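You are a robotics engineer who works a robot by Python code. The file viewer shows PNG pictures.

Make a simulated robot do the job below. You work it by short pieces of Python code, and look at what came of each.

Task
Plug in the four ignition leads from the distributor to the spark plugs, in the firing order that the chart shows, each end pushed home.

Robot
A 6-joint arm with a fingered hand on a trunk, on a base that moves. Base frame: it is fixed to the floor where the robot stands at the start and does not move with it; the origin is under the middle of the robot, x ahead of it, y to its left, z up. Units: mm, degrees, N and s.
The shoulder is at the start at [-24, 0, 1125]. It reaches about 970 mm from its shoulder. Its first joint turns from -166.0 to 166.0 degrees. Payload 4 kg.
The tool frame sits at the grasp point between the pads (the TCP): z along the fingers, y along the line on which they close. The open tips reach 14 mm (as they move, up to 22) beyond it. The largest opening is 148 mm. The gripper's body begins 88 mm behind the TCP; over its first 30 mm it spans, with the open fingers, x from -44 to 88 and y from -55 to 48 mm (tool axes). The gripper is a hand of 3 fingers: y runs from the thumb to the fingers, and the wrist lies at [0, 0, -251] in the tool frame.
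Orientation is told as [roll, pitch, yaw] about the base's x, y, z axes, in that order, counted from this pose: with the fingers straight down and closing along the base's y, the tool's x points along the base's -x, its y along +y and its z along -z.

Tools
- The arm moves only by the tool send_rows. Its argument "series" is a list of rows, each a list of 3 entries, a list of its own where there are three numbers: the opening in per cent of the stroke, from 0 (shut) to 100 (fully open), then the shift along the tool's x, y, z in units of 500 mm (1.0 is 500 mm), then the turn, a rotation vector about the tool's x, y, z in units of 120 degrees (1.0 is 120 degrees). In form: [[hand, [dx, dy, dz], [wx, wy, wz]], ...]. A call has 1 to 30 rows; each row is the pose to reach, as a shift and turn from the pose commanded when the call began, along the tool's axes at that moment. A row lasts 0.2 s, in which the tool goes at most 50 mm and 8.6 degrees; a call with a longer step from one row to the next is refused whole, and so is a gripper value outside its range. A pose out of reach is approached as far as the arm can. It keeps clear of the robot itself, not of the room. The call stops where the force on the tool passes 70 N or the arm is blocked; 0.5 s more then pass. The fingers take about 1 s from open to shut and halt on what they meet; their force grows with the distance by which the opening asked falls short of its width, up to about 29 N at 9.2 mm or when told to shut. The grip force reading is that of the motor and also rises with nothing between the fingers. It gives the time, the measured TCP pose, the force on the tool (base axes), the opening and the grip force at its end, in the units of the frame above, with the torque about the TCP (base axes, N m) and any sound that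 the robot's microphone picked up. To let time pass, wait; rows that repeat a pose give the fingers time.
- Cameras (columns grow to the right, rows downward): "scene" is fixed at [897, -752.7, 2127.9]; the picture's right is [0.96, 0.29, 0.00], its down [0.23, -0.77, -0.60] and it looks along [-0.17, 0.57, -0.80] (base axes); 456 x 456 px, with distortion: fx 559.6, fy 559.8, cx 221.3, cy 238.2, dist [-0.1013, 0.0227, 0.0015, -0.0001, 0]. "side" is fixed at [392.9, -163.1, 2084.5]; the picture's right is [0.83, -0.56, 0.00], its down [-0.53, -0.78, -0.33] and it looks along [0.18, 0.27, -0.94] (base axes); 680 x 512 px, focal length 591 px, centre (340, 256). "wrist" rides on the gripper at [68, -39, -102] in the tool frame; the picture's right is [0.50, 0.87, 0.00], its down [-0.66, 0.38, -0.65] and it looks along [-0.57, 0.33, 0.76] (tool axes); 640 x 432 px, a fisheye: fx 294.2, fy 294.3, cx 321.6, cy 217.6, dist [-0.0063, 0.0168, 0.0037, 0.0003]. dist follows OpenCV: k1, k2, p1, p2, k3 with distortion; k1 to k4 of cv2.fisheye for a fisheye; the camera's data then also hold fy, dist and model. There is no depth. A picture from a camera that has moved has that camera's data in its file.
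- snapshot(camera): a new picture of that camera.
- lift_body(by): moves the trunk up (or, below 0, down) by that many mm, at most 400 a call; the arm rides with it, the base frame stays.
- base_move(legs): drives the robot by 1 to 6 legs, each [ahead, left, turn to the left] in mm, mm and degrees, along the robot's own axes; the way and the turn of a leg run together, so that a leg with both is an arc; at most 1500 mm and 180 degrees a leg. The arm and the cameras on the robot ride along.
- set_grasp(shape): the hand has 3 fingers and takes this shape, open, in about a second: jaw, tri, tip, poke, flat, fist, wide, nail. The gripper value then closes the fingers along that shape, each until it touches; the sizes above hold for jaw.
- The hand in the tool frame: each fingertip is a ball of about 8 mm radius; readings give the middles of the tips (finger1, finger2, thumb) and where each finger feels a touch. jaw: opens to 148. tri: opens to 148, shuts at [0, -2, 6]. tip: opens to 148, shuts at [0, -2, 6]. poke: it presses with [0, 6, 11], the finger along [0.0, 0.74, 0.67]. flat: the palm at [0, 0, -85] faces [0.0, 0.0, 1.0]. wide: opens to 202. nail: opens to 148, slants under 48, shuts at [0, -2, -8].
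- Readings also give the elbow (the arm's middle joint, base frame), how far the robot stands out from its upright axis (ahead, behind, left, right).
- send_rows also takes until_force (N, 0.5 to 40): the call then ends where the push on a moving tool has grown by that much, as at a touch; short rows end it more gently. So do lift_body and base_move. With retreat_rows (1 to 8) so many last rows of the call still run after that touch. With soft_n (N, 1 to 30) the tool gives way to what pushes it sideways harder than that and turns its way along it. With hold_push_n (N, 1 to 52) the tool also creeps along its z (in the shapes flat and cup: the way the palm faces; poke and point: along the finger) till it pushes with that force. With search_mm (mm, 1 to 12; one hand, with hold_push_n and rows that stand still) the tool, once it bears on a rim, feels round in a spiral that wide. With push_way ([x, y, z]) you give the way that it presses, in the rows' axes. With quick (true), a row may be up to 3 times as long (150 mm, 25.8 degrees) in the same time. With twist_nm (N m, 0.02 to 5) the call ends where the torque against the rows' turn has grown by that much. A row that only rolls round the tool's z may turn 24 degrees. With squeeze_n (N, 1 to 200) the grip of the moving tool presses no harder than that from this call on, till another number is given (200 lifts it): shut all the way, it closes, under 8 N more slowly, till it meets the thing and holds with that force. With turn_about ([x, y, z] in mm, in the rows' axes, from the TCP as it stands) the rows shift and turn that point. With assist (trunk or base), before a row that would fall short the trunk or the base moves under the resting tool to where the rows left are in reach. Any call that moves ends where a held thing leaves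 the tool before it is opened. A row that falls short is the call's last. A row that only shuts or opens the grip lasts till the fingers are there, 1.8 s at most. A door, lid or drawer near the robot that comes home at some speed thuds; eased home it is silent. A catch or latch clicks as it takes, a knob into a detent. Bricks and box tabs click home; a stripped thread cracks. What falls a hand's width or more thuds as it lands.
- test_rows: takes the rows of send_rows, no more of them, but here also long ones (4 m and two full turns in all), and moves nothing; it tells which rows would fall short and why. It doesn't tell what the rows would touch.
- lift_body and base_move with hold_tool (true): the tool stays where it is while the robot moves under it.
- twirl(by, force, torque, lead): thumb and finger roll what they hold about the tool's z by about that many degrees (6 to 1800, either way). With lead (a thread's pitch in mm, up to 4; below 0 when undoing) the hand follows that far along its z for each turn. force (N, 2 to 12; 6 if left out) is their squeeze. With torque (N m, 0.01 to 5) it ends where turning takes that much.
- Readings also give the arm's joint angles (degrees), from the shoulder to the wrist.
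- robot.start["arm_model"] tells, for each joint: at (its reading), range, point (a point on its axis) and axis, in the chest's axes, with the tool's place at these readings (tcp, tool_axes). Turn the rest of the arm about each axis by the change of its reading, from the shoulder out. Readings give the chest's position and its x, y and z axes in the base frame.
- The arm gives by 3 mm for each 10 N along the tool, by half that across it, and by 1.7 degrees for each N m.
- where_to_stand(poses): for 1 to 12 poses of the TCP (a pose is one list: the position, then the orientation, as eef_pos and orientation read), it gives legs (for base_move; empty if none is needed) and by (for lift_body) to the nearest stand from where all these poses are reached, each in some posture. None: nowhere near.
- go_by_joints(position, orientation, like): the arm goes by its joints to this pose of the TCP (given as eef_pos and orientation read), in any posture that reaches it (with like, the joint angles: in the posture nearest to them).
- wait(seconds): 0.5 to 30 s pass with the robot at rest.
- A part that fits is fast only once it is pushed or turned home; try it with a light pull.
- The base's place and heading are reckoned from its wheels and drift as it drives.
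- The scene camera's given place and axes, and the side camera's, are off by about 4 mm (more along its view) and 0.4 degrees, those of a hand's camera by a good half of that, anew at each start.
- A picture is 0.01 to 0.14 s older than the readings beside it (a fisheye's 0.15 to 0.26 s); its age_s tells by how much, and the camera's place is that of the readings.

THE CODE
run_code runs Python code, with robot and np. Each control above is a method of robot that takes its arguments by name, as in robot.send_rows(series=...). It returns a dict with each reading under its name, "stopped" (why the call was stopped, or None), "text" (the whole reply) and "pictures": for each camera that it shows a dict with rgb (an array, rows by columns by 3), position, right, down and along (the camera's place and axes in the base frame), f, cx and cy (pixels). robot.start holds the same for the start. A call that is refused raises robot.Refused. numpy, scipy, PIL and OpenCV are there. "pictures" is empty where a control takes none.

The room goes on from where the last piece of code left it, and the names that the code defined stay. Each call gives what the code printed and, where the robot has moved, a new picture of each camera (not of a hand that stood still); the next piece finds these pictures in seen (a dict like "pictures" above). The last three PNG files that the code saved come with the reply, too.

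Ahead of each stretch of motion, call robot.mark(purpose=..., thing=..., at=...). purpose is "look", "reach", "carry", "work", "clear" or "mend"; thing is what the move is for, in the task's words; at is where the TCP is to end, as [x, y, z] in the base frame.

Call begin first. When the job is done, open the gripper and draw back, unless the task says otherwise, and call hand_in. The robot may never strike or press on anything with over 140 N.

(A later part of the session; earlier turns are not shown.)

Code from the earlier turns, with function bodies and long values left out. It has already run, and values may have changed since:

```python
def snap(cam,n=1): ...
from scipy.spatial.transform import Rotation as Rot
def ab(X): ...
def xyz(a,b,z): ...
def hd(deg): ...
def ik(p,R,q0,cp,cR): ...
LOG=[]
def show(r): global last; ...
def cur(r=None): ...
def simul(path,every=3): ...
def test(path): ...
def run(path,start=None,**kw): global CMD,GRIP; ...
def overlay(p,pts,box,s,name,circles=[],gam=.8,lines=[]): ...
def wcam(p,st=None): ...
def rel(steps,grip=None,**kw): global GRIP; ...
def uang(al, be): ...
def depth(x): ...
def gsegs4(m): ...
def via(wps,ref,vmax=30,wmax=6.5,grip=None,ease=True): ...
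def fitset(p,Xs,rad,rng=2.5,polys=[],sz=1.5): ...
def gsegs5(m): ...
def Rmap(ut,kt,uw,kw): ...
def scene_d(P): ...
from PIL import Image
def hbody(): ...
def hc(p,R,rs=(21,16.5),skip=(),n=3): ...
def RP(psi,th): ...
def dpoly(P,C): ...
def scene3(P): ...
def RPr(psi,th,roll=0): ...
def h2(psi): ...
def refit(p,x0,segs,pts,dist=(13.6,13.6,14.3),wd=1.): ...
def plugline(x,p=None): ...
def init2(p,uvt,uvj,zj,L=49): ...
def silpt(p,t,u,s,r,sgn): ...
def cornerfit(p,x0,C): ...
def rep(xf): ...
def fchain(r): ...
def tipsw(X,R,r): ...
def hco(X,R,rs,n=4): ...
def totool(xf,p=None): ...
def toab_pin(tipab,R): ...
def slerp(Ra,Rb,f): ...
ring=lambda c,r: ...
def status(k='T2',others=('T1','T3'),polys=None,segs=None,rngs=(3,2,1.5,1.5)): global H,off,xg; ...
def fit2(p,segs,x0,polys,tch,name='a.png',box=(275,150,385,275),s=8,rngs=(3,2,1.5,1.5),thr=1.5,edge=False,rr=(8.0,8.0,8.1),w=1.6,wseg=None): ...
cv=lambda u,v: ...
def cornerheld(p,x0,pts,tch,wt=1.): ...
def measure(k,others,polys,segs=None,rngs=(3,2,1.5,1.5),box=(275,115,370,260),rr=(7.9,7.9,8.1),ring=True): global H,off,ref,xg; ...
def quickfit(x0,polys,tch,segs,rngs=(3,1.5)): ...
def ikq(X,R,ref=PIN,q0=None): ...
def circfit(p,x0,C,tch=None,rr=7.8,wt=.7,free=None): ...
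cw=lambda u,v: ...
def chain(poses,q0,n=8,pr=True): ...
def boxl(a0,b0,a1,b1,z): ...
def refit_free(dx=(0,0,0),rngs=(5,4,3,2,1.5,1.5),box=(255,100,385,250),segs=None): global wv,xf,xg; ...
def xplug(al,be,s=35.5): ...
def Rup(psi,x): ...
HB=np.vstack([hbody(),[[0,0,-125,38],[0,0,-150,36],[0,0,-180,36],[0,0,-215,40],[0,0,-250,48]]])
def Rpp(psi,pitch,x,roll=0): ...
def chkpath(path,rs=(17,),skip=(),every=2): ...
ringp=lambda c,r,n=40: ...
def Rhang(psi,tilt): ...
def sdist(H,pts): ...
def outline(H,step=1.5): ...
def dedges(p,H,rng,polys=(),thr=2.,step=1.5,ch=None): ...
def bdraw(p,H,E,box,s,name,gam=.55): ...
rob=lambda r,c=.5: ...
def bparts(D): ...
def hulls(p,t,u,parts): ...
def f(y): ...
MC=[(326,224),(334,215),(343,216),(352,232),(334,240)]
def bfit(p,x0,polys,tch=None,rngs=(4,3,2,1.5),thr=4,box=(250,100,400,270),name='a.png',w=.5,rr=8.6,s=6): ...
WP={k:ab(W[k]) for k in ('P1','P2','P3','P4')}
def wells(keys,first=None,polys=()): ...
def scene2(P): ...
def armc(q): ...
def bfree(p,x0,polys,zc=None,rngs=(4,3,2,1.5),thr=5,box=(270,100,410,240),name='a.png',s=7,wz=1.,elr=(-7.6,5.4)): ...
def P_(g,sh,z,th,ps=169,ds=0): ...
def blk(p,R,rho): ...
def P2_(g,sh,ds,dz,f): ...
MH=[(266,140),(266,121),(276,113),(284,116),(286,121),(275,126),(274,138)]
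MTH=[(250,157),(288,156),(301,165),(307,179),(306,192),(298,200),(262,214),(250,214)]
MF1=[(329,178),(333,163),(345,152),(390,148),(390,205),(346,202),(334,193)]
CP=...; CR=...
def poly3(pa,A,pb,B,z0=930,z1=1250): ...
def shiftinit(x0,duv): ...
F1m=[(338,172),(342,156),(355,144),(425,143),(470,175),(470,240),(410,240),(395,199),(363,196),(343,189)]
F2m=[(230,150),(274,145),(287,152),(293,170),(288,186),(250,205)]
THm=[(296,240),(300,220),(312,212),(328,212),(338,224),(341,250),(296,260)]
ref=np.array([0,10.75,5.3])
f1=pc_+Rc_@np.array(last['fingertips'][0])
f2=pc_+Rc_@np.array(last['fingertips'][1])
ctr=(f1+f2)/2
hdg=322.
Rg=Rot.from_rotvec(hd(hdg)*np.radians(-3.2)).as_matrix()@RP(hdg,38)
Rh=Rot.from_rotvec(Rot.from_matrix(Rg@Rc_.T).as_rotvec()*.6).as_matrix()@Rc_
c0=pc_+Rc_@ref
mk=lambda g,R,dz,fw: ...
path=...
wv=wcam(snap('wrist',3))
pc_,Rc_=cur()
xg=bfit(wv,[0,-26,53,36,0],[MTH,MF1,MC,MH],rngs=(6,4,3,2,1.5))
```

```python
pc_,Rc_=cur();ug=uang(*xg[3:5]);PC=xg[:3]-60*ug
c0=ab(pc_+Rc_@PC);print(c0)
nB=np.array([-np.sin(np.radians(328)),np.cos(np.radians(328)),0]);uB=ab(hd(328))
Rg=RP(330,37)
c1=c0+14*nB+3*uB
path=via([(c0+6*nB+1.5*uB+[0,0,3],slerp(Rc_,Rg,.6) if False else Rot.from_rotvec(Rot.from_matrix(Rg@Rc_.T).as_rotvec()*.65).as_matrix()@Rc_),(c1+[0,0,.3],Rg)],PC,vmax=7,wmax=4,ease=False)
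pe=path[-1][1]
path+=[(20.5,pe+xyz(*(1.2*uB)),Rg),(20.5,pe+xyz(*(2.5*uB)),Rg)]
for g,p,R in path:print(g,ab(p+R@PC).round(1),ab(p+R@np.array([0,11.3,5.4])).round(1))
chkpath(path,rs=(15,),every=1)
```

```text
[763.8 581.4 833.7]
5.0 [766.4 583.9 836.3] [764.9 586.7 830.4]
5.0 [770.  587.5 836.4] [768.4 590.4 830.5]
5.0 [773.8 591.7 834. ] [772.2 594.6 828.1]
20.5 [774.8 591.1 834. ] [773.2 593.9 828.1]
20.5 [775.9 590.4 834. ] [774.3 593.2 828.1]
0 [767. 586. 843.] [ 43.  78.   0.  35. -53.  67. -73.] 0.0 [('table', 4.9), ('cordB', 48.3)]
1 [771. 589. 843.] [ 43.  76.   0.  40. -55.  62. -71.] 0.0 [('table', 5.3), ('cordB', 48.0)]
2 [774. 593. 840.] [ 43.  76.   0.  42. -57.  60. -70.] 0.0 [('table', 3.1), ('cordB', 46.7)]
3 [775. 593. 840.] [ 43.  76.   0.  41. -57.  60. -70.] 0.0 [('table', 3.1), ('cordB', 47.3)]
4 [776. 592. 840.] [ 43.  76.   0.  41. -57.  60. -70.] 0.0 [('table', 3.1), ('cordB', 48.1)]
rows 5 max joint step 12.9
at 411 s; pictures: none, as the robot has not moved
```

```python
robot.mark(purpose='mend',thing='black end of lead 4',at=list(map(float,path[-1][1])))
path[-1]=(20.5,path[-1][1]+xyz(0,0,-.7),Rg)
r=run(path)
wv=wcam(snap('wrist',3))
pc_,Rc_=cur();print([ab(pc_+Rc_@np.array(t)).round(1) for t in last['fingertips']])
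Cm=[(341,222),(356,210),(385,245),(360,255)]
x0_=np.r_[c1[:2]+60*ab(hd(-27))[:2],831.3,-28,-.5]
xb5=bfree(wv,x0_,[F1m,F2m,THm,Cm],zc=None,box=(250,90,400,240),name='a.png',s=6,rngs=(8,6,4,3,2,1.5))
xt=totool(xb5);print(xt);depth(xt)
```

```text
stop None | ab [775.8 591.5 840.1] o [-53.0, -0.1, 13.0] F [1.  2.1 8. ] T [0.08, 0.2, -0.03] w 29.9 gf 0.0 
 tips [[17.3, 7.6, 5.9], [-18.9, 10.8, 4.8], [0.9, -22.7, 6.5]] q [43.3, 75.8, 0.0, 41.2, -56.6, 60.0, -70.2]
  ['touch: [-, [-22.3, 17.8, 11.0], -]', "joints allow a turn about the tool's z of: [240.0, -100.0]"]
[array([767.3, 576.5, 830.4]), array([783. , 609.2, 828.6]), array([791.7, 581.3, 854.3])]
tip [824.2 559.3 830.4 -29.1  -1.6] collar [792.8 576.8 831.4] s58 [773.6 587.4 832.1] res 0.11 138
[  3.6 -27.2  52.2  35.4  -1. ]
f1 s 58.1 above axis -1.6 side 12.6
f2 s 60.3 above axis -3.6 side -23.6
th s 39.8 above axis 22.8 side -3.4
at 413 s; pictures: scene, wrist, side, a.png
```

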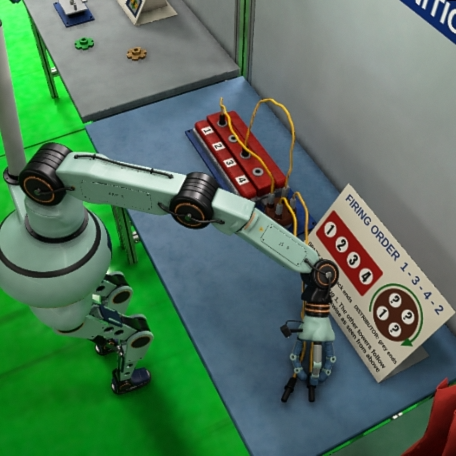

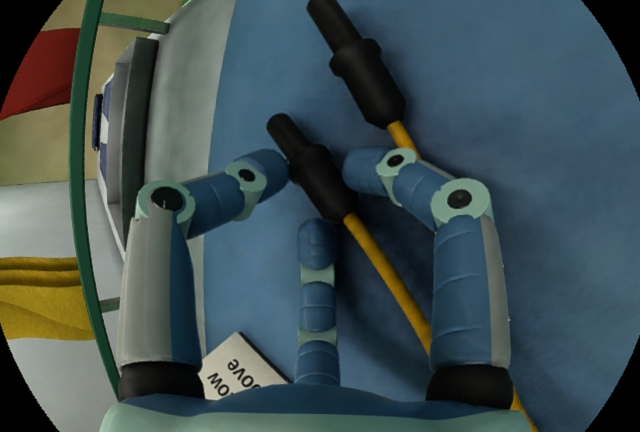

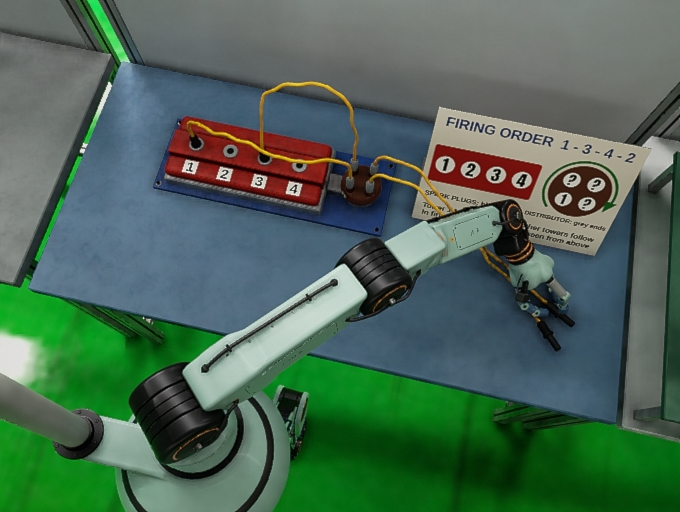

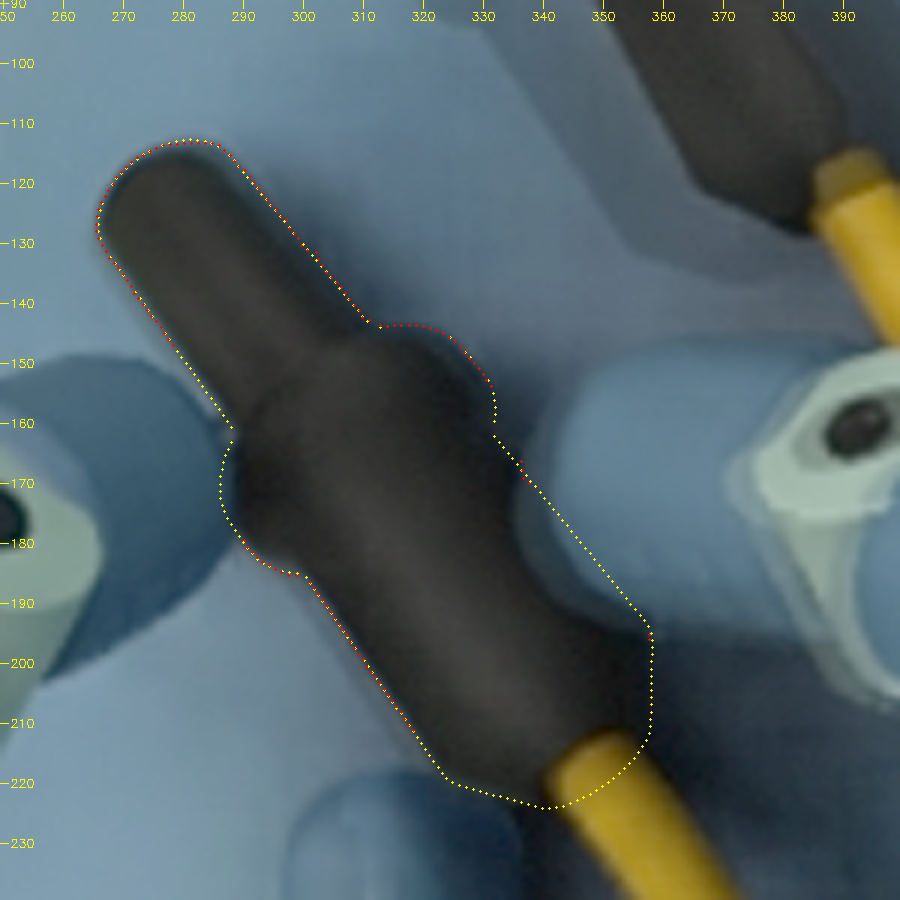

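```python
r=robot.snapshot(camera='wrist');print(r['text'])
if 'eef_pos' in r:show(r)
wv=wcam(snap('wrist',3))
pc_,Rc_=cur();print([ab(pc_+Rc_@np.array(t)).round(1) for t in last['fingertips']])
xb5=bfree(wv,xb5,[F1m,F2m,THm,Cm],zc=None,box=(250,90,400,240),name='a.png',s=6,rngs=(4,3,2,1.5))
xt=totool(xb5);print(xt);depth(xt)
overlay(wv,[],(290,0,560,300),3,'b.png',gam=.6)
sd=snap('side',4);overlay(sd,[],(470,240,600,370),7,'c.png',gam=.7)
```

```text
taken
[array([767.3, 576.5, 830.4]), array([783. , 609.2, 828.6]), array([791.7, 581.3, 854.3])]
tip [824.5 559.2 830.2 -29.2  -1.7] collar [793.  576.7 831.3] s58 [773.8 587.4 831.9] res 0.09 136
[  3.6 -27.2  52.5  35.3  -0.9]
f1 s 58.4 above axis -1.4 side 12.7
f2 s 60.5 above axis -3.4 side -23.5
th s 40.1 above axis 22.9 side -3.4
at 413 s; pictures: a.png, b.png, c.png
```

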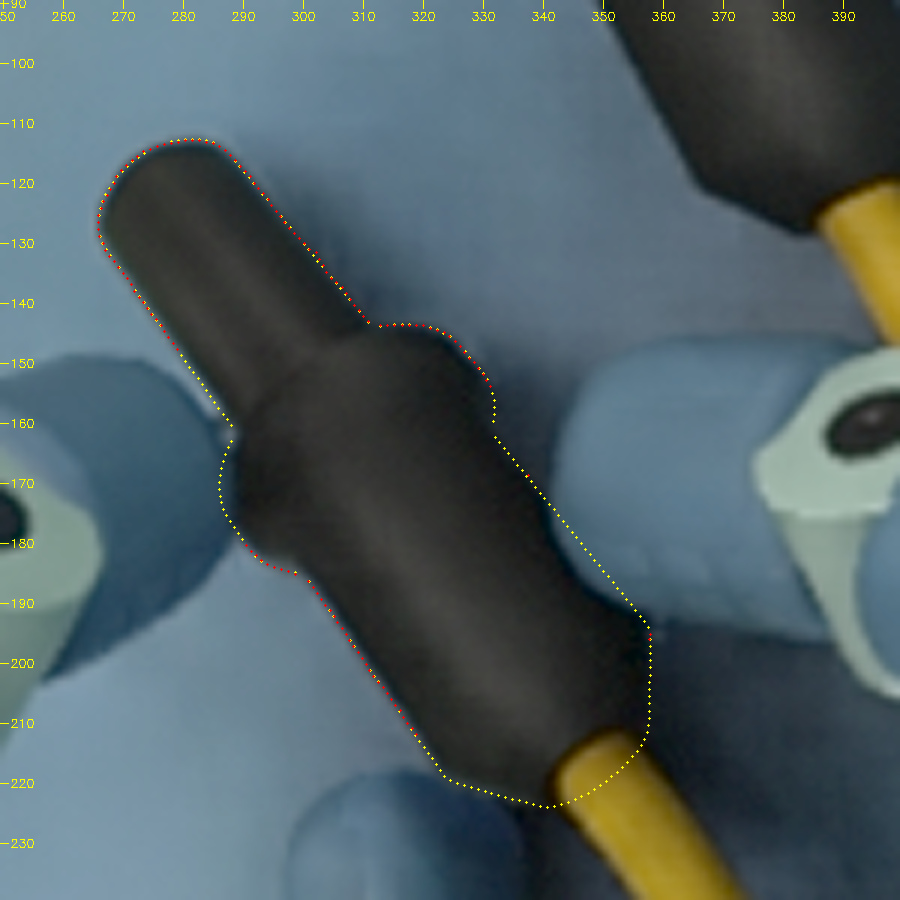

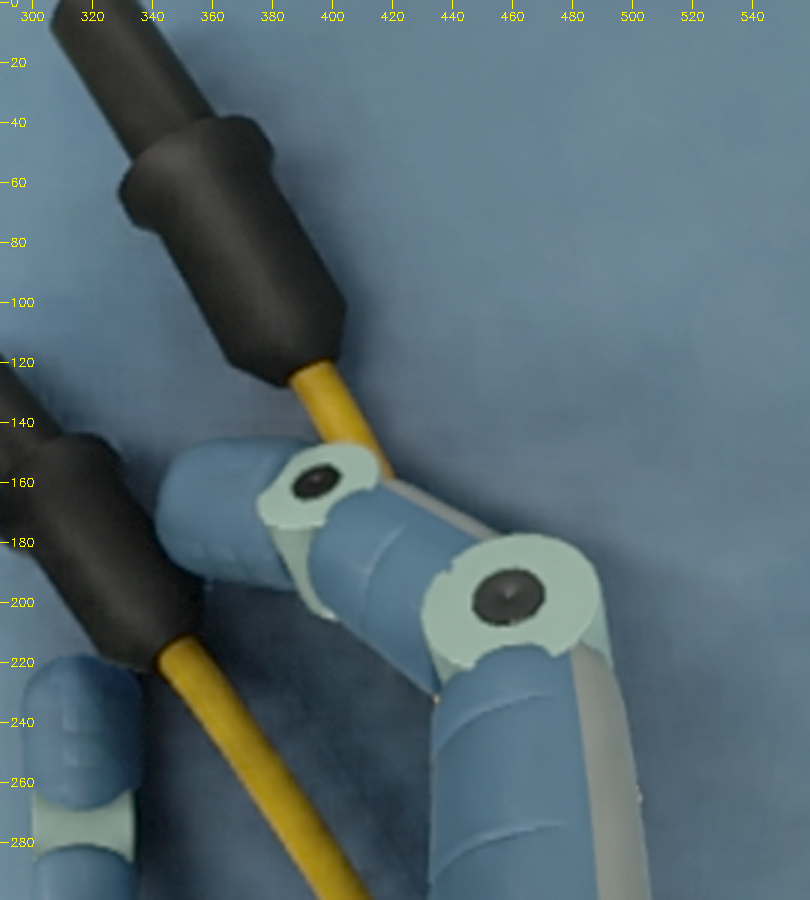

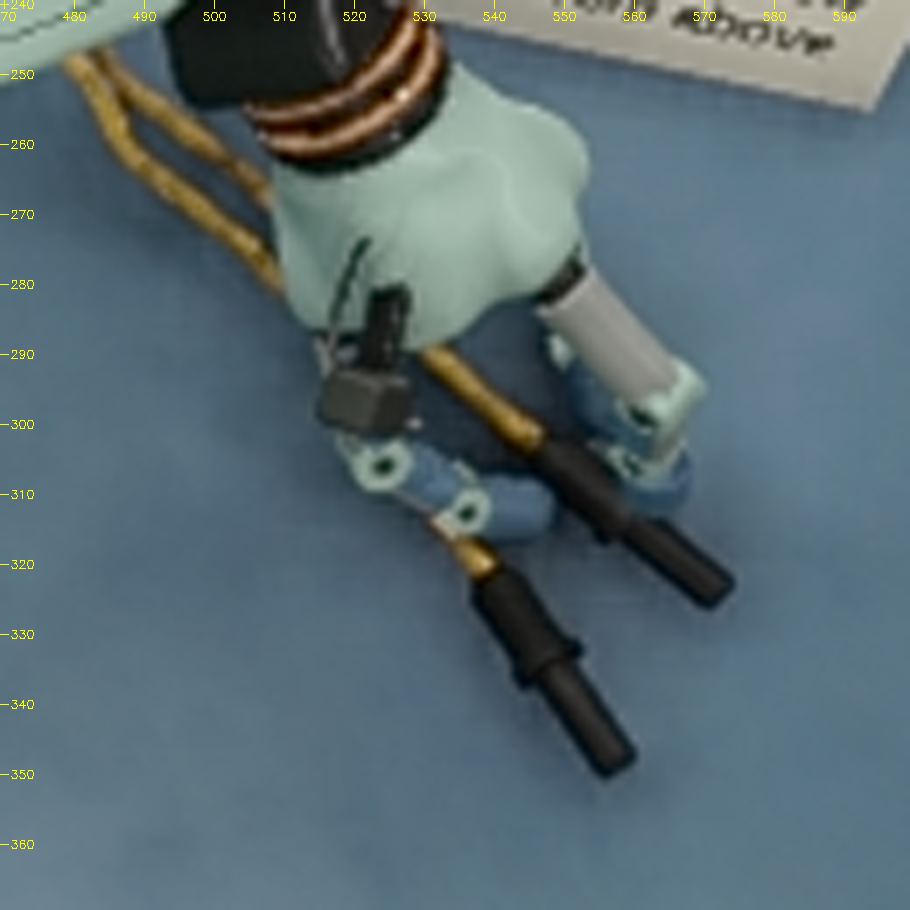

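```python
uB=ab(hd(330));nB=np.array([-uB[1],uB[0],0])
robot.mark(purpose='reach',thing='black end of lead 4',at=list(map(float,pc_+xyz(*(1.5*uB-1.5*nB)))))
r=rel([.6*uB-1*nB-[0,0,.4],1.2*uB-1.5*nB-[0,0,1.],1.6*uB-1.5*nB-[0,0,1.4],1.6*uB-1.5*nB-[0,0,1.4]],grip=[17,13,5,5],squeeze_n=9)
snap('wrist');wv=wcam(snap('wrist',3))
pc_,Rc_=cur();print([ab(pc_+Rc_@np.array(t)).round(1) for t in last['fingertips']])
xg=bfit(wv,[0,-27,53,35,0],[MTH,MF1,MC,MH],rngs=(6,4,3,2,1.5));depth(xg)
```

```text
stop None | ab [774.3 590.1 840.3] o [-53.0, 0.0, 13.0] F [-2.4  1.4  5.2] T [0.01, 0.13, 0.01] w 23.9 gf 9.1 
 tips [[15.2, 4.5, 2.3], [-15.5, 8.3, 3.5], [0.7, -16.2, 4.0]] q [43.3, 75.5, 0.0, 42.1, -56.9, 59.6, -69.6]
  ['touch: [[8.9, 2.8, 2.8], [-10.0, 6.8, 5.5], [-0.6, -11.2, 8.0]]', "joints allow a turn about the tool's z of: [240.0, -100.0]"]
[array([765.9, 577.3, 835.3]), array([780.2, 604.6, 831.6]), array([785.2, 583. , 850.8])]
tool [  0.1 -28.4  53.9  32.   -1.1] res 0.1 118 
table tip [826.3 559.8 830.6] tilt a,b deg [ 49.9 -27.6]
f1 s 61.5 above axis -0.6 side 13.9
f2 s 61.9 above axis -4.5 side -16.8
th s 48.8 above axis 16.0 side -0.4
at 414 s; pictures: scene, wrist, side, a.png
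```

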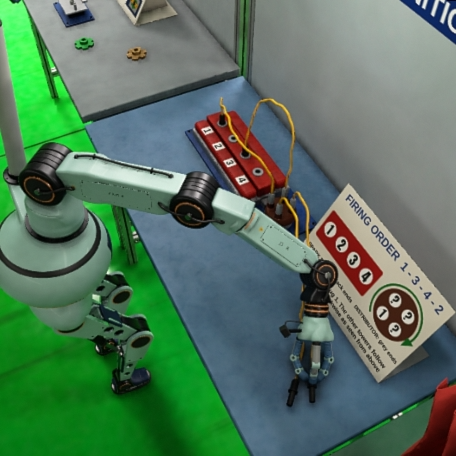

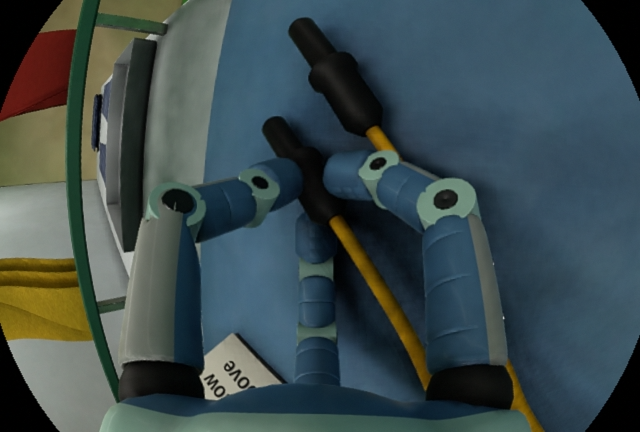

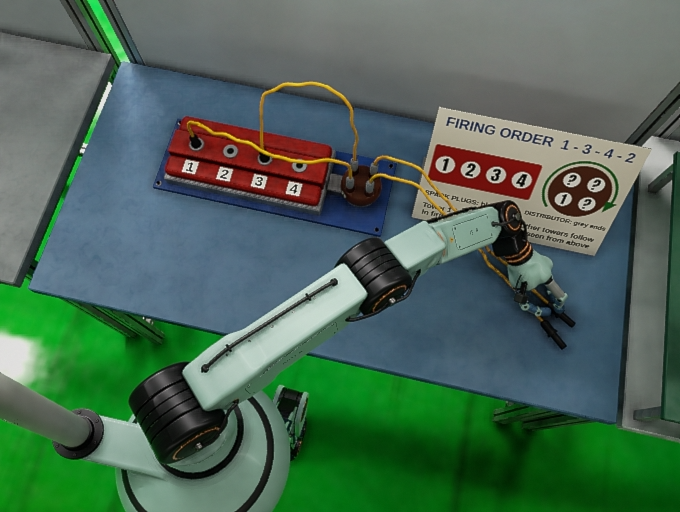

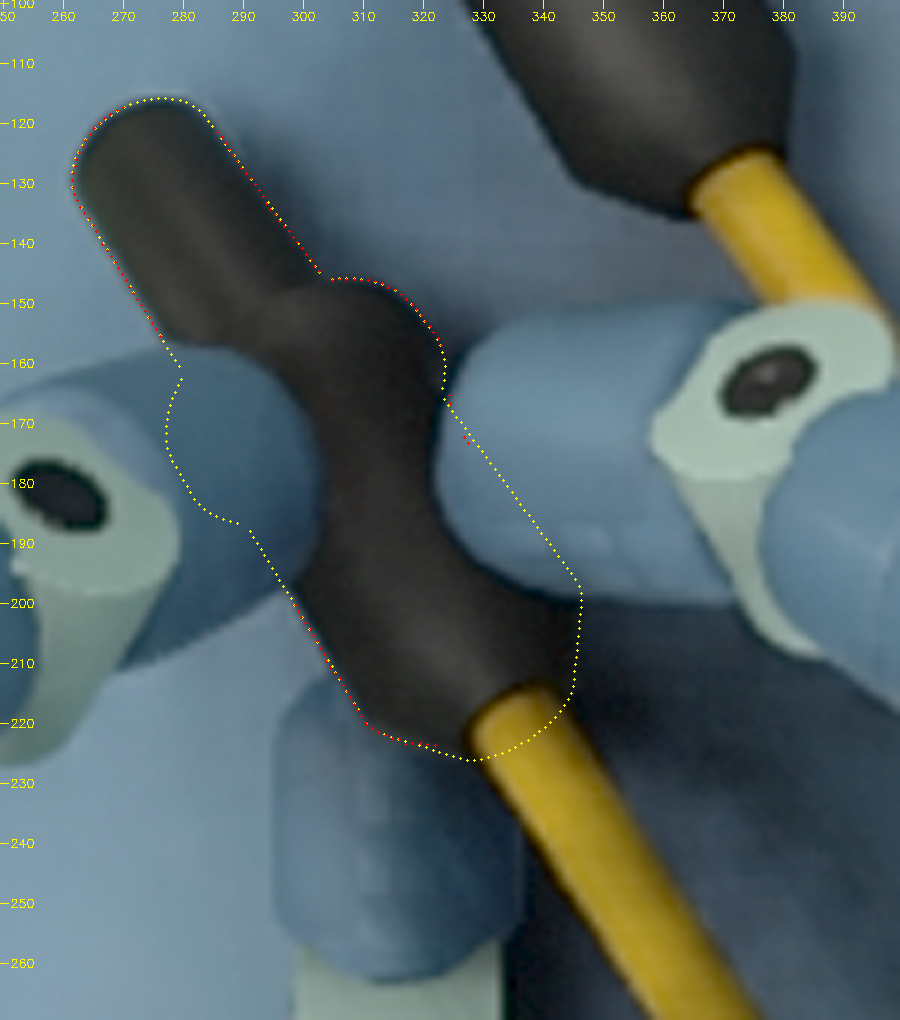

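```python
ug=uang(*xg[3:5]);PC=xg[:3]-58*ug
c0=ab(pc_+Rc_@PC);U=ab(Rc_@ug);print(c0,U,np.degrees(np.arctan2(U[1],U[0])),np.degrees(np.arcsin(U[2])))
xh=xg.copy();xh[3]=30;xh[4]=0
W4=np.array(WP[4] if 4 in WP else WP['P4'],float);print(W4,list(WP))
def chk2(path,x,every=2,skip=('cordB',)):
    q=np.array(last['joint angles']);cp=np.array(last['chest position']);cR=np.array(last['chest axes']).T;mx=0
    u=uang(*x[3:5])
    for i,(g,p,R) in enumerate(path):
        q2,e=ik(p,R,q,cp,cR);st=abs(q2-q).max();mx=max(mx,st);q=q2
        if i%every==0 or i==len(path)-1 or e>.5:
            P=ab(p+(x[:3]-np.outer([5,20,36,50],u))@R.T);D=scene2(P);D={k:v.min()-9 for k,v in D.items() if k not in skip};k=min(D,key=D.get)
            print(i,ab(p).round(),q.round(),round(st),round(e,1),[(k_,round(d)) for k_,d,_ in hc(p,R,rs=(15,),skip=skip,n=2)],'plug',k,round(D[k]),'arm',armc(q))
    print('rows',len(path),'max joint step',round(mx,1))
wps=[(c0+[-3,2,25],Rpp(329,12,xh)),((735,590,930),Rpp(312,42,xh)),((640,600,1030),Rpp(278,75,xh)),((490,640,1110),Rpp(245,88,xh)),((330,690,1145),Rpp(232,90,xh)),((215,735,1145),Rpp(230,90,xh)),((175,765,1100),Rpp(230,90,xh))]
path=via(wps,PC,vmax=34,wmax=7)
chk2(path,xh)
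```

```text
[775.8 587.8 835.6] [ 0.9 -0.5 -0.1] -28.951976924290566 -5.028340023172086
[169.2 762.1 902.5] ['P1', 'P2', 'P3', 'P4']
0 [773. 591. 853.] [ 44.  73.   0.  43. -54.  60. -72.] 3 0.0 [('table', 16), ('cordC', 74)] plug table 14 arm ('sign', 80)
2 [764. 592. 892.] [ 47.  69.   0.  39. -36.  64. -83.] 8 0.0 [('table', 55), ('cordC', 96)] plug table 41 arm ('sign', 123)
4 [749. 591. 917.] [ 50.  69.   0.  32. -22.  73. -89.] 7 0.0 [('table', 81), ('cordC', 116)] plug table 56 arm ('sign', 162)
6 [731. 590. 943.] [ 53.  67.   0.  29. -10.  79. -89.] 5 0.0 [('table', 108), ('cordC', 128)] plug table 74 arm ('sign', 205)
8 [709. 591. 971.] [ 55.  58.   0.  41.   0.  75. -83.] 6 0.0 [('table', 137), ('cordC', 141)] plug table 96 arm ('sign', 250)
10 [682. 593. 999.] [ 57.  50.   0.  53.  10.  70. -79.] 6 0.0 [('cordC', 156), ('table', 166)] plug table 120 arm ('sign', 294)
12 [ 649.  596. 1028.] [ 59.  41.   0.  66.  20.  65. -75.] 6 0.0 [('cordC', 159), ('table', 192)] plug cordC 133 arm ('sign', 336)
14 [ 603.  604. 1060.] [ 57.  30.   0.  81.  26.  55. -67.] 8 0.0 [('cordC', 156), ('sign', 207)] plug cordC 129 arm ('cordC', 345)
16 [ 546.  619. 1090.] [ 53.  19.   0.  94.  28.  45. -54.] 7 0.0 [('cordC', 144), ('sign', 206)] plug cordC 115 arm ('cordC', 337)
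18 [ 487.  636. 1114.] [ 46.  10.   0. 104.  24.  35. -35.] 11 0.0 [('cordC', 132), ('sign', 201)] plug cordC 98 arm ('cordD', 334)
20 [ 427.  654. 1132.] [ 36.   5.   0. 108.  12.  33. -12.] 12 0.0 [('cordC', 131), ('cordD', 168)] plug cordC 87 arm ('cordD', 301)
22 [ 365.  673. 1145.] [ 26.   1.   0. 109.  -4.  34.  14.] 13 0.0 [('cordD', 125), ('cordC', 137)] plug cordC 92 arm ('cordD', 269)
24 [ 303.  695. 1148.] [ 15.   1.   0. 109. -17.  37.  37.] 9 0.0 [('cordD', 83), ('cordA', 98)] plug cordA 67 arm ('cordD', 238)
26 [ 241.  717. 1148.] [  5.   3.   0. 106. -25.  41.  51.] 7 0.0 [('cordD', 51), ('cordA', 73)] plug cordA 38 arm ('cordD', 221)
28 [ 189.  747. 1130.] [ -2.   8.   0. 102. -30.  44.  62.] 5 0.0 [('cordD', 22), ('cordA', 58)] plug cordA 43 arm ('cordD', 201)
30 [ 173.  761. 1103.] [ -4.  12.   0. 101. -33.  42.  67.] 1 0.0 [('cordD', 4), ('cordA', 41)] plug cordA 55 arm ('cordD', 179)
rows 31 max joint step 13.4
at 414 s; pictures: none, as the robot has not moved
```

```python
PCh=xh[:3]-58*uang(*xh[3:5])
for psi in (200,215,230,245,260,280,300):
    R=Rpp(psi,90,xh);out=[]
    q=np.array([-4,12,0,101,-33,42,67.])
    for z in (1100,1060,1020,990,969,926):
        p=xyz(W4[0],W4[1],z)-R@PCh;q,e=ik(p,R,q,CP,CR)
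        out.append((z,[(k,round(d),w) for k,d,w in hc(p,R,rs=(15,),skip=('cordB',),n=2)],q[4:].round().astype(int).tolist(),round(e)))
    print('psi',psi)
    for o in out:print('  ',o)
print(HB.round())
```

```text
psi 200
   (1100, [('cordD', -7, [42, 24, -38]), ('cordA', 51, [0, -49, -38])], [-35, 63, 96], 0)
   (1060, [('cordD', -1, [35, 20, -68]), ('cordA', 27, [0, -49, -38])], [-37, 58, 99], 0)
   (1020, [('cordD', -4, [38, 0, -98]), ('cordA', 15, [-42, 24, -38])], [-39, 54, 103], 0)
   (990, [('cordD', -7, [38, 0, -112]), ('cordA', -2, [-33, -19, -98])], [-41, 51, 106], 0)
   (969, [('cordD', -9, [38, 0, -112]), ('cordA', -9, [-33, -19, -112])], [-42, 49, 108], 0)
   (926, [('cordA', -12, [-26, -15, -160]), ('cordD', -12, [36, 0, -128])], [-45, 46, 113], 0)
psi 215
   (1100, [('cordD', -1, [38, 22, -33]), ('cordA', 44, [0, -49, -38])], [-36, 53, 84], 0)
   (1060, [('cordD', 2, [37, 22, -58]), ('cordA', 14, [0, -49, -38])], [-39, 48, 88], 0)
   (1020, [('cordA', 6, [0, -41, -68]), ('cordD', 11, [33, 19, -98])], [-42, 44, 93], 0)
   (990, [('cordA', -10, [-19, -33, -98]), ('cordD', 5, [38, 0, -98])], [-45, 41, 97], 0)
   (969, [('cordA', -10, [0, 0, -125]), ('cordD', 1, [38, 0, -98])], [-47, 39, 100], 0)
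   (926, [('cordA', -23, [0, 0, -150]), ('cordD', 0, [38, 0, -112])], [-53, 35, 107], 0)
psi 230
   (1100, [('cordD', 4, [38, 22, -33]), ('cordA', 40, [0, -49, -38])], [-34, 42, 68], 0)
   (1060, [('cordA', 5, [0, -49, -38]), ('cordD', 6, [40, 23, -48])], [-38, 38, 73], 0)
   (1020, [('cordA', -5, [0, -41, -68]), ('cordD', 20, [35, 20, -68])], [-43, 33, 80], 0)
   (990, [('cordA', -9, [0, -38, -98]), ('cordD', 19, [33, 19, -78])], [-48, 30, 85], 0)
   (969, [('cordA', -17, [0, 0, -125]), ('cordD', 17, [38, 0, -98])], [-51, 28, 89], 0)
   (926, [('cordA', -36, [0, 0, -150]), ('ridge', 9, [0, -17, 4])], [-61, 25, 100], 0)
psi 245
   (1100, [('cordD', 10, [34, 20, -27]), ('cordA', 38, [0, -44, -33])], [-26, 33, 46], 0)
   (1060, [('cordA', 1, [0, -49, -38]), ('cordD', 10, [42, 24, -38])], [-30, 28, 52], 0)
   (1020, [('cordA', -12, [0, -41, -68]), ('cordD', 19, [40, 23, -48])], [-37, 23, 59], 0)
   (990, [('cordA', -20, [68, -39, -104]), ('cordD', 20, [37, 22, -58])], [-44, 20, 67], 0)
   (969, [('cordA', -20, [0, 0, -125]), ('cordD', 22, [37, 22, -58])], [-51, 18, 74], 0)
   (926, [('cordA', -33, [0, 0, -150]), ('ridge', 9, [0, -17, 4])], [-68, 15, 91], 0)
psi 260
   (1100, [('cordD', 17, [34, 20, -27]), ('cordA', 38, [0, -39, -27])], [-9, 28, 15], 0)
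   (1060, [('cordA', 0, [0, -49, -38]), ('cordD', 15, [42, 24, -38])], [-11, 22, 18], 0)
   (1020, [('cordA', -9, [0, -41, -68]), ('cordD', 18, [42, 24, -38])], [-15, 16, 22], 0)
   (990, [('cordA', -8, [68, -39, -104]), ('cordD', 19, [42, 24, -38])], [-21, 12, 28], 0)
   (969, [('cordA', -20, [0, 0, -125]), ('cordD', 21, [42, 24, -38])], [-27, 9, 35], 0)
   (926, [('cordA', -30, [0, 0, -150]), ('ridge', 9, [0, -17, 4])], [-64, 5, 72], 0)
psi 280
   (1100, [('cordD', 23, [-42, 24, -38]), ('cordA', 39, [0, -28, -8])], [19, 30, -32], 0)
   (1060, [('cordA', 1, [0, -49, -38]), ('cordD', 27, [42, 24, -38])], [24, 24, -37], 0)
   (1020, [('cordA', -8, [0, -41, -68]), ('cordD', 25, [42, 24, -38])], [31, 19, -44], 0)
   (990, [('cordA', -4, [0, -35, -88]), ('cordD', 24, [42, 24, -38])], [39, 15, -52], 0)
   (969, [('cordA', -19, [0, 0, -125]), ('cordD', 24, [42, 24, -38])], [47, 13, -60], 0)
   (926, [('cordA', -30, [0, 0, -150]), ('ridge', 9, [0, -17, 4])], [72, 10, -86], 0)
psi 300
   (1100, [('cordD', 10, [-42, 24, -38]), ('cordA', 42, [0, -28, -8])], [34, 41, -65], 0)
   (1060, [('cordA', 5, [0, -49, -38]), ('cordD', 34, [-37, 22, -58])], [38, 36, -70], 0)
   (1020, [('cordA', -7, [0, -41, -68]), ('cordD', 38, [42, 24, -38])], [44, 31, -77], 0)
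   (990, [('cordA', -10, [0, -35, -88]), ('cordD', 36, [42, 24, -38])], [49, 28, -83], 0)
   (969, [('cordA', -16, [0, 0, -125]), ('cordD', 36, [42, 24, -38])], [54, 27, -88], 0)
   (926, [('cordA', -35, [0, 0, -150]), ('ridge', 9, [0, -17, 4])], [64, 24, -99], 0)
[[  38.    0.  -98.   10.]
 [  33.   19.  -98.   10.]
 [  19.   33.  -98.   10.]
 [   0.   38.  -98.   10.]
 [ -19.   33.  -98.   10.]
 [ -33.   19.  -98.   10.]
 [ -38.    0.  -98.   10.]
 [ -33.  -19.  -98.   10.]
 [ -19.  -33.  -98.   10.]
 [  -0.  -38.  -98.   10.]
 [  19.  -33.  -98.   10.]
 [  33.  -19.  -98.   10.]
 [  38.    0. -112.   10.]
 [  33.   19. -112.   10.]
 [  19.   33. -112.   10.]
 [   0.   38. -112.   10.]
 [ -19.   33. -112.   10.]
 [ -33.   19. -112.   10.]
 [ -38.    0. -112.   10.]
 [ -33.  -19. -112.   10.]
 [ -19.  -33. -112.   10.]
 [  -0.  -38. -112.   10.]
 [  19.  -33. -112.   10.]
 [  33.  -19. -112.   10.]
 [  36.    0. -128.   10.]
 [  31.   18. -128.   10.]
 [  18.   31. -128.   10.]
 [   0.   36. -128.   10.]
 [ -18.   31. -128.   10.]
 [ -31.   18. -128.   10.]
 [ -36.    0. -128.   10.]
 [ -31.  -18. -128.   10.]
 [ -18.  -31. -128.   10.]
 [  -0.  -36. -128.   10.]
 [  18.  -31. -128.   10.]
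 [  31.  -18. -128.   10.]
 [  30.    0. -160.   10.]
 [  26.   15. -160.   10.]
 [  15.   26. -160.   10.]
 [   0.   30. -160.   10.]
 [ -15.   26. -160.   10.]
 [ -26.   15. -160.   10.]
 [ -30.    0. -160.   10.]
 [ -26.  -15. -160.   10.]
 [ -15.  -26. -160.   10.]
 [  -0.  -30. -160.   10.]
 [  15.  -26. -160.   10.]
 [  26.  -15. -160.   10.]
 [  32.    0. -200.   10.]
 [  28.   16. -200.   10.]
 [  16.   28. -200.   10.]
 [   0.   32. -200.   10.]
 [ -16.   28. -200.   10.]
 [ -28.   16. -200.   10.]
 [ -32.    0. -200.   10.]
 [ -28.  -16. -200.   10.]
 [ -16.  -28. -200.   10.]
 [  -0.  -32. -200.   10.]
 [  16.  -28. -200.   10.]
 [  28.  -16. -200.   10.]
 [  40.    0. -250.   10.]
 [  35.   20. -250.   10.]
 [  20.   35. -250.   10.]
 [   0.   40. -250.   10.]
 [ -20.   35. -250.   10.]
 [ -35.   20. -250.   10.]
 [ -40.    0. -250.   10.]
 [ -35.  -20. -250.   10.]
 [ -20.  -35. -250.   10.]
 [  -0.  -40. -250.   10.]
 [  20.  -35. -250.   10.]
 [  35.  -20. -250.   10.]
 [  68.  -39. -104.   22.]
 [  55.  -32. -112.   20.]
 [   0.    0. -125.   38.]
 [   0.    0. -150.   36.]
 [   0.    0. -180.   36.]
 [   0.    0. -215.   40.]
 [   0.    0. -250.   48.]]
at 414 s; pictures: none, as the robot has not moved
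```

```python
path=via([(c0+[-3,2,22],Rpp(329,11,xh)),((752,590,895),Rpp(319,30,xh))],PC,vmax=24,wmax=6.5)
robot.mark(purpose='carry',thing='black end of lead 4',at=list(map(float,path[-1][1])))
r=run(path,squeeze_n=9)
snap('wrist');wv=wcam(snap('wrist',3))
xg=bfit(wv,xg,[MTH,MF1,MC,MH],rngs=(6,4,3,2,1.5));depth(xg)
```

```text
stop None | ab [755.8 590.  896.5] o [-29.8, 0.1, 2.3] F [ 0.6 -0.7  0.6] T [0.0, 0.0, 0.01] w 22.3 gf 8.6 
 tips [[15.5, 4.3, 4.6], [-14.9, 8.5, 6.0], [-0.4, -13.9, 4.2]] q [48.7, 71.2, 0.0, 30.6, -25.3, 71.4, -88.7]
  ['touch: [[8.5, 4.1, 4.2], [-10.3, 6.5, 5.6], [-1.0, -9.2, 7.4]]', "joints allow a turn about the tool's z of: [260.0, -80.0]"]
tool [  0.9 -25.4  55.7  29.5  -0.2] res 0.08 118 
table tip [792.8 556.8 860.8] tilt a,b deg [ 37.4 -32.1]
f1 s 59.2 above axis -0.7 side 14.4
f2 s 60.0 above axis -5.0 side -16.0
th s 50.5 above axis 15.4 side -1.5
at 416 s; pictures: scene, wrist, side, a.png
```

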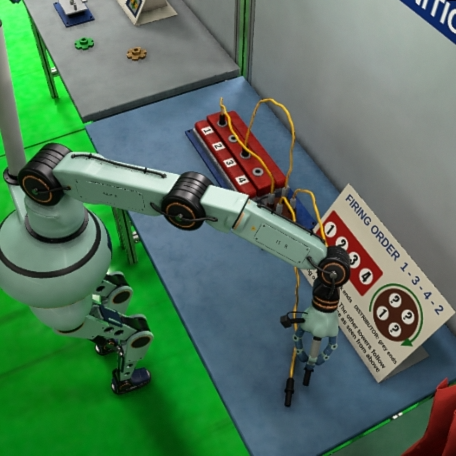

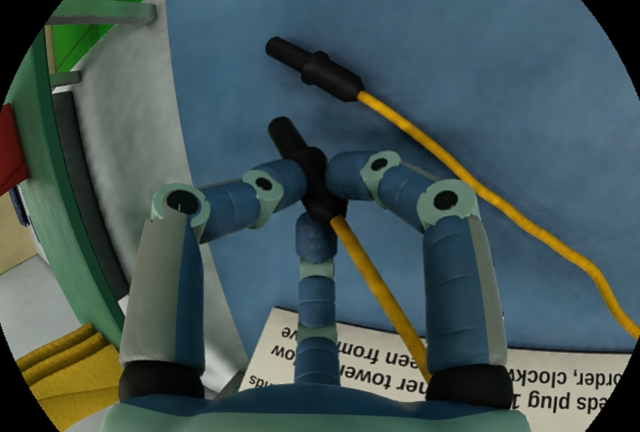

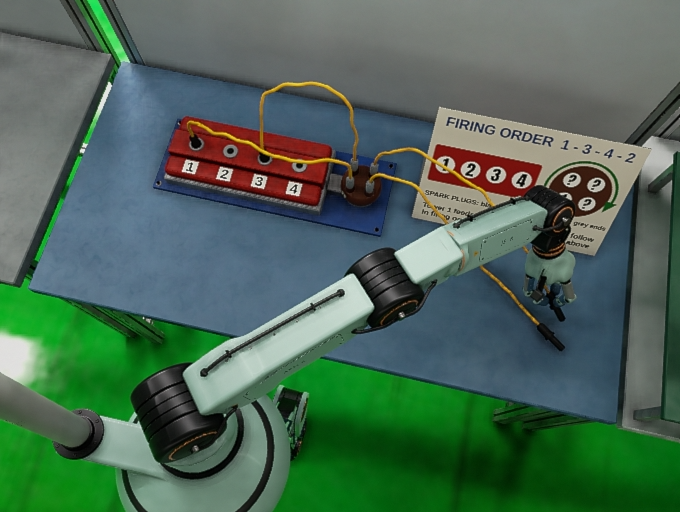

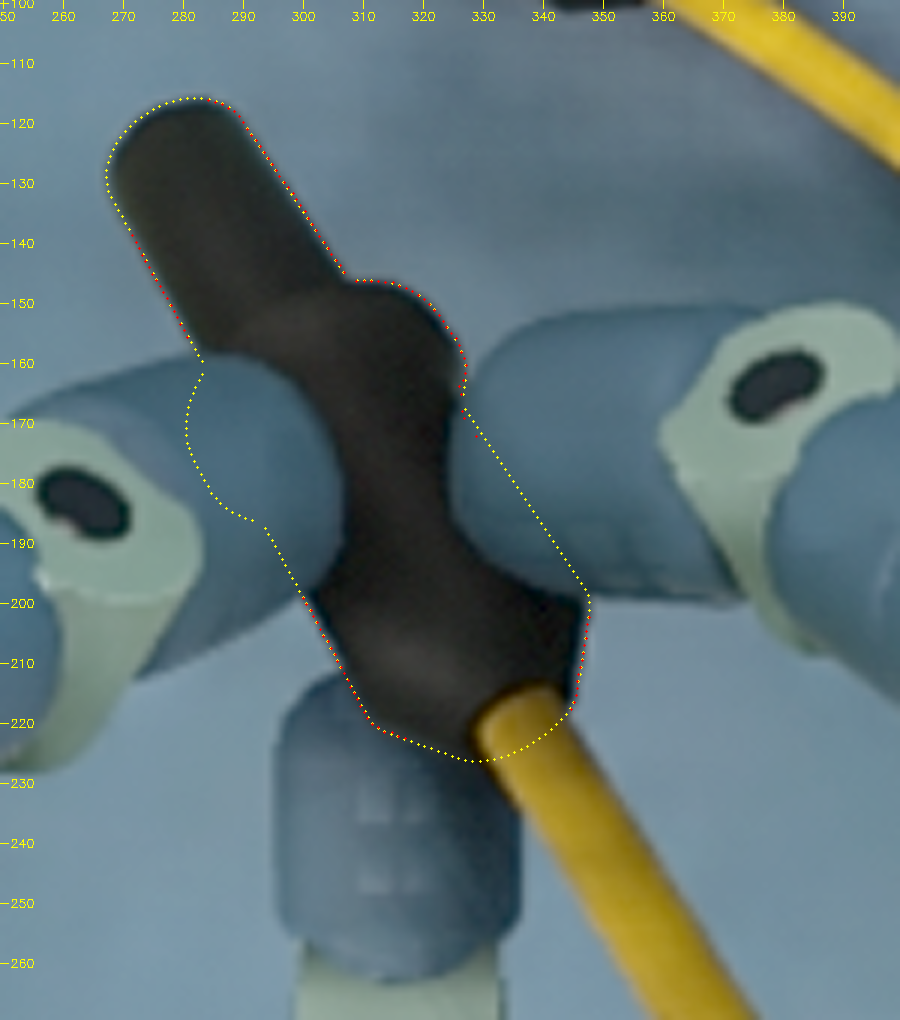

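```python
xh=xg.copy();xh[3]=28.5;xh[4]=0;PC=xg[:3]-58*uang(*xg[3:5])
wps=[((722,591,945),Rpp(308,47,xh)),((635,600,1032),Rpp(277,76,xh)),((490,640,1110),Rpp(245,88,xh)),((330,690,1143),Rpp(232,90,xh)),((218,733,1140),Rpp(231,90,xh)),((176,757,1095),Rpp(230,90,xh))]
path=via(wps,PC,vmax=32,wmax=6.5)
chk2(path,xh,every=4)
robot.mark(purpose='carry',thing='black end of lead 4',at=list(map(float,path[-1][1])))
r=run(path,squeeze_n=9)
snap('wrist');wv=wcam(snap('wrist',3))
xg=bfit(wv,xg,[MTH,MF1,MC,MH],rngs=(6,4,3,2,1.5));depth(xg)
Image.fromarray(wv['rgb']).resize((1280,864),Image.LANCZOS).save('w.png')
```

```text
0 [752. 590. 904.] [ 49.  70.   0.  30. -23.  73. -89.] 2 0.0 [('table', 68), ('cordC', 107)] plug table 42 arm ('sign', 152)
4 [709. 591. 970.] [ 54.  59.   0.  39.  -3.  77. -84.] 6 0.0 [('table', 136), ('cordC', 140)] plug table 95 arm ('sign', 238)
8 [ 660.  594. 1018.] [ 58.  44.   0.  61.  15.  67. -76.] 6 0.0 [('cordC', 158), ('table', 184)] plug cordC 129 arm ('sign', 318)
12 [ 576.  609. 1075.] [ 55.  25.   0.  87.  26.  51. -60.] 6 0.0 [('cordC', 150), ('sign', 209)] plug cordC 122 arm ('cordC', 340)
16 [ 468.  641. 1120.] [ 43.   9.   0. 105.  19.  36. -26.] 10 0.0 [('cordC', 129), ('sign', 200)] plug cordC 92 arm ('cordD', 321)
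20 [ 353.  676. 1145.] [ 24.   2.   0. 109.  -6.  36.  18.] 12 0.0 [('cordD', 116), ('cordA', 131)] plug cordC 91 arm ('cordD', 261)
24 [ 238.  718. 1144.] [  5.   4.   0. 105. -23.  42.  49.] 6 0.0 [('cordD', 48), ('cordA', 69)] plug cordA 35 arm ('cordD', 218)
28 [ 173.  752. 1098.] [ -4.  11.   0. 103. -31.  42.  65.] 2 0.0 [('cordD', 9), ('cordA', 34)] plug cordA 48 arm ('cordD', 179)
rows 29 max joint step 11.9
stop None | ab [ 172.6  754.  1098.5] o [28.2, 0.1, -87.2] F [ 0.4 -0.2 -0.7] T [0.02, 0.01, 0.0] w 20.7 gf 8.7 
 tips [[14.5, 4.0, 4.6], [-14.9, 8.5, 6.0], [-0.4, -13.9, 4.2]] q [-3.7, 11.8, 0.0, 102.2, -30.9, 41.6, 65.2]
  ['touch: [[9.2, 4.1, 3.6], [-9.0, 7.8, 5.6], [0.0, -7.7, 7.4]]', "joints allow a turn about the tool's z of: [100.0, -230.0]"]
tool [ -1.6 -22.8  57.   26.5  -3.2] res 0.22 109 
table tip [ 178.2  758.3 1037.5] tilt a,b deg [ 3.5 -0.7]
f1 s 59.7 above axis -0.6 side 12.8
f2 s 58.8 above axis -5.2 side -16.6
th s 51.2 above axis 15.6 side -1.7
at 423 s; pictures: scene, wrist, side, a.png, w.png
```

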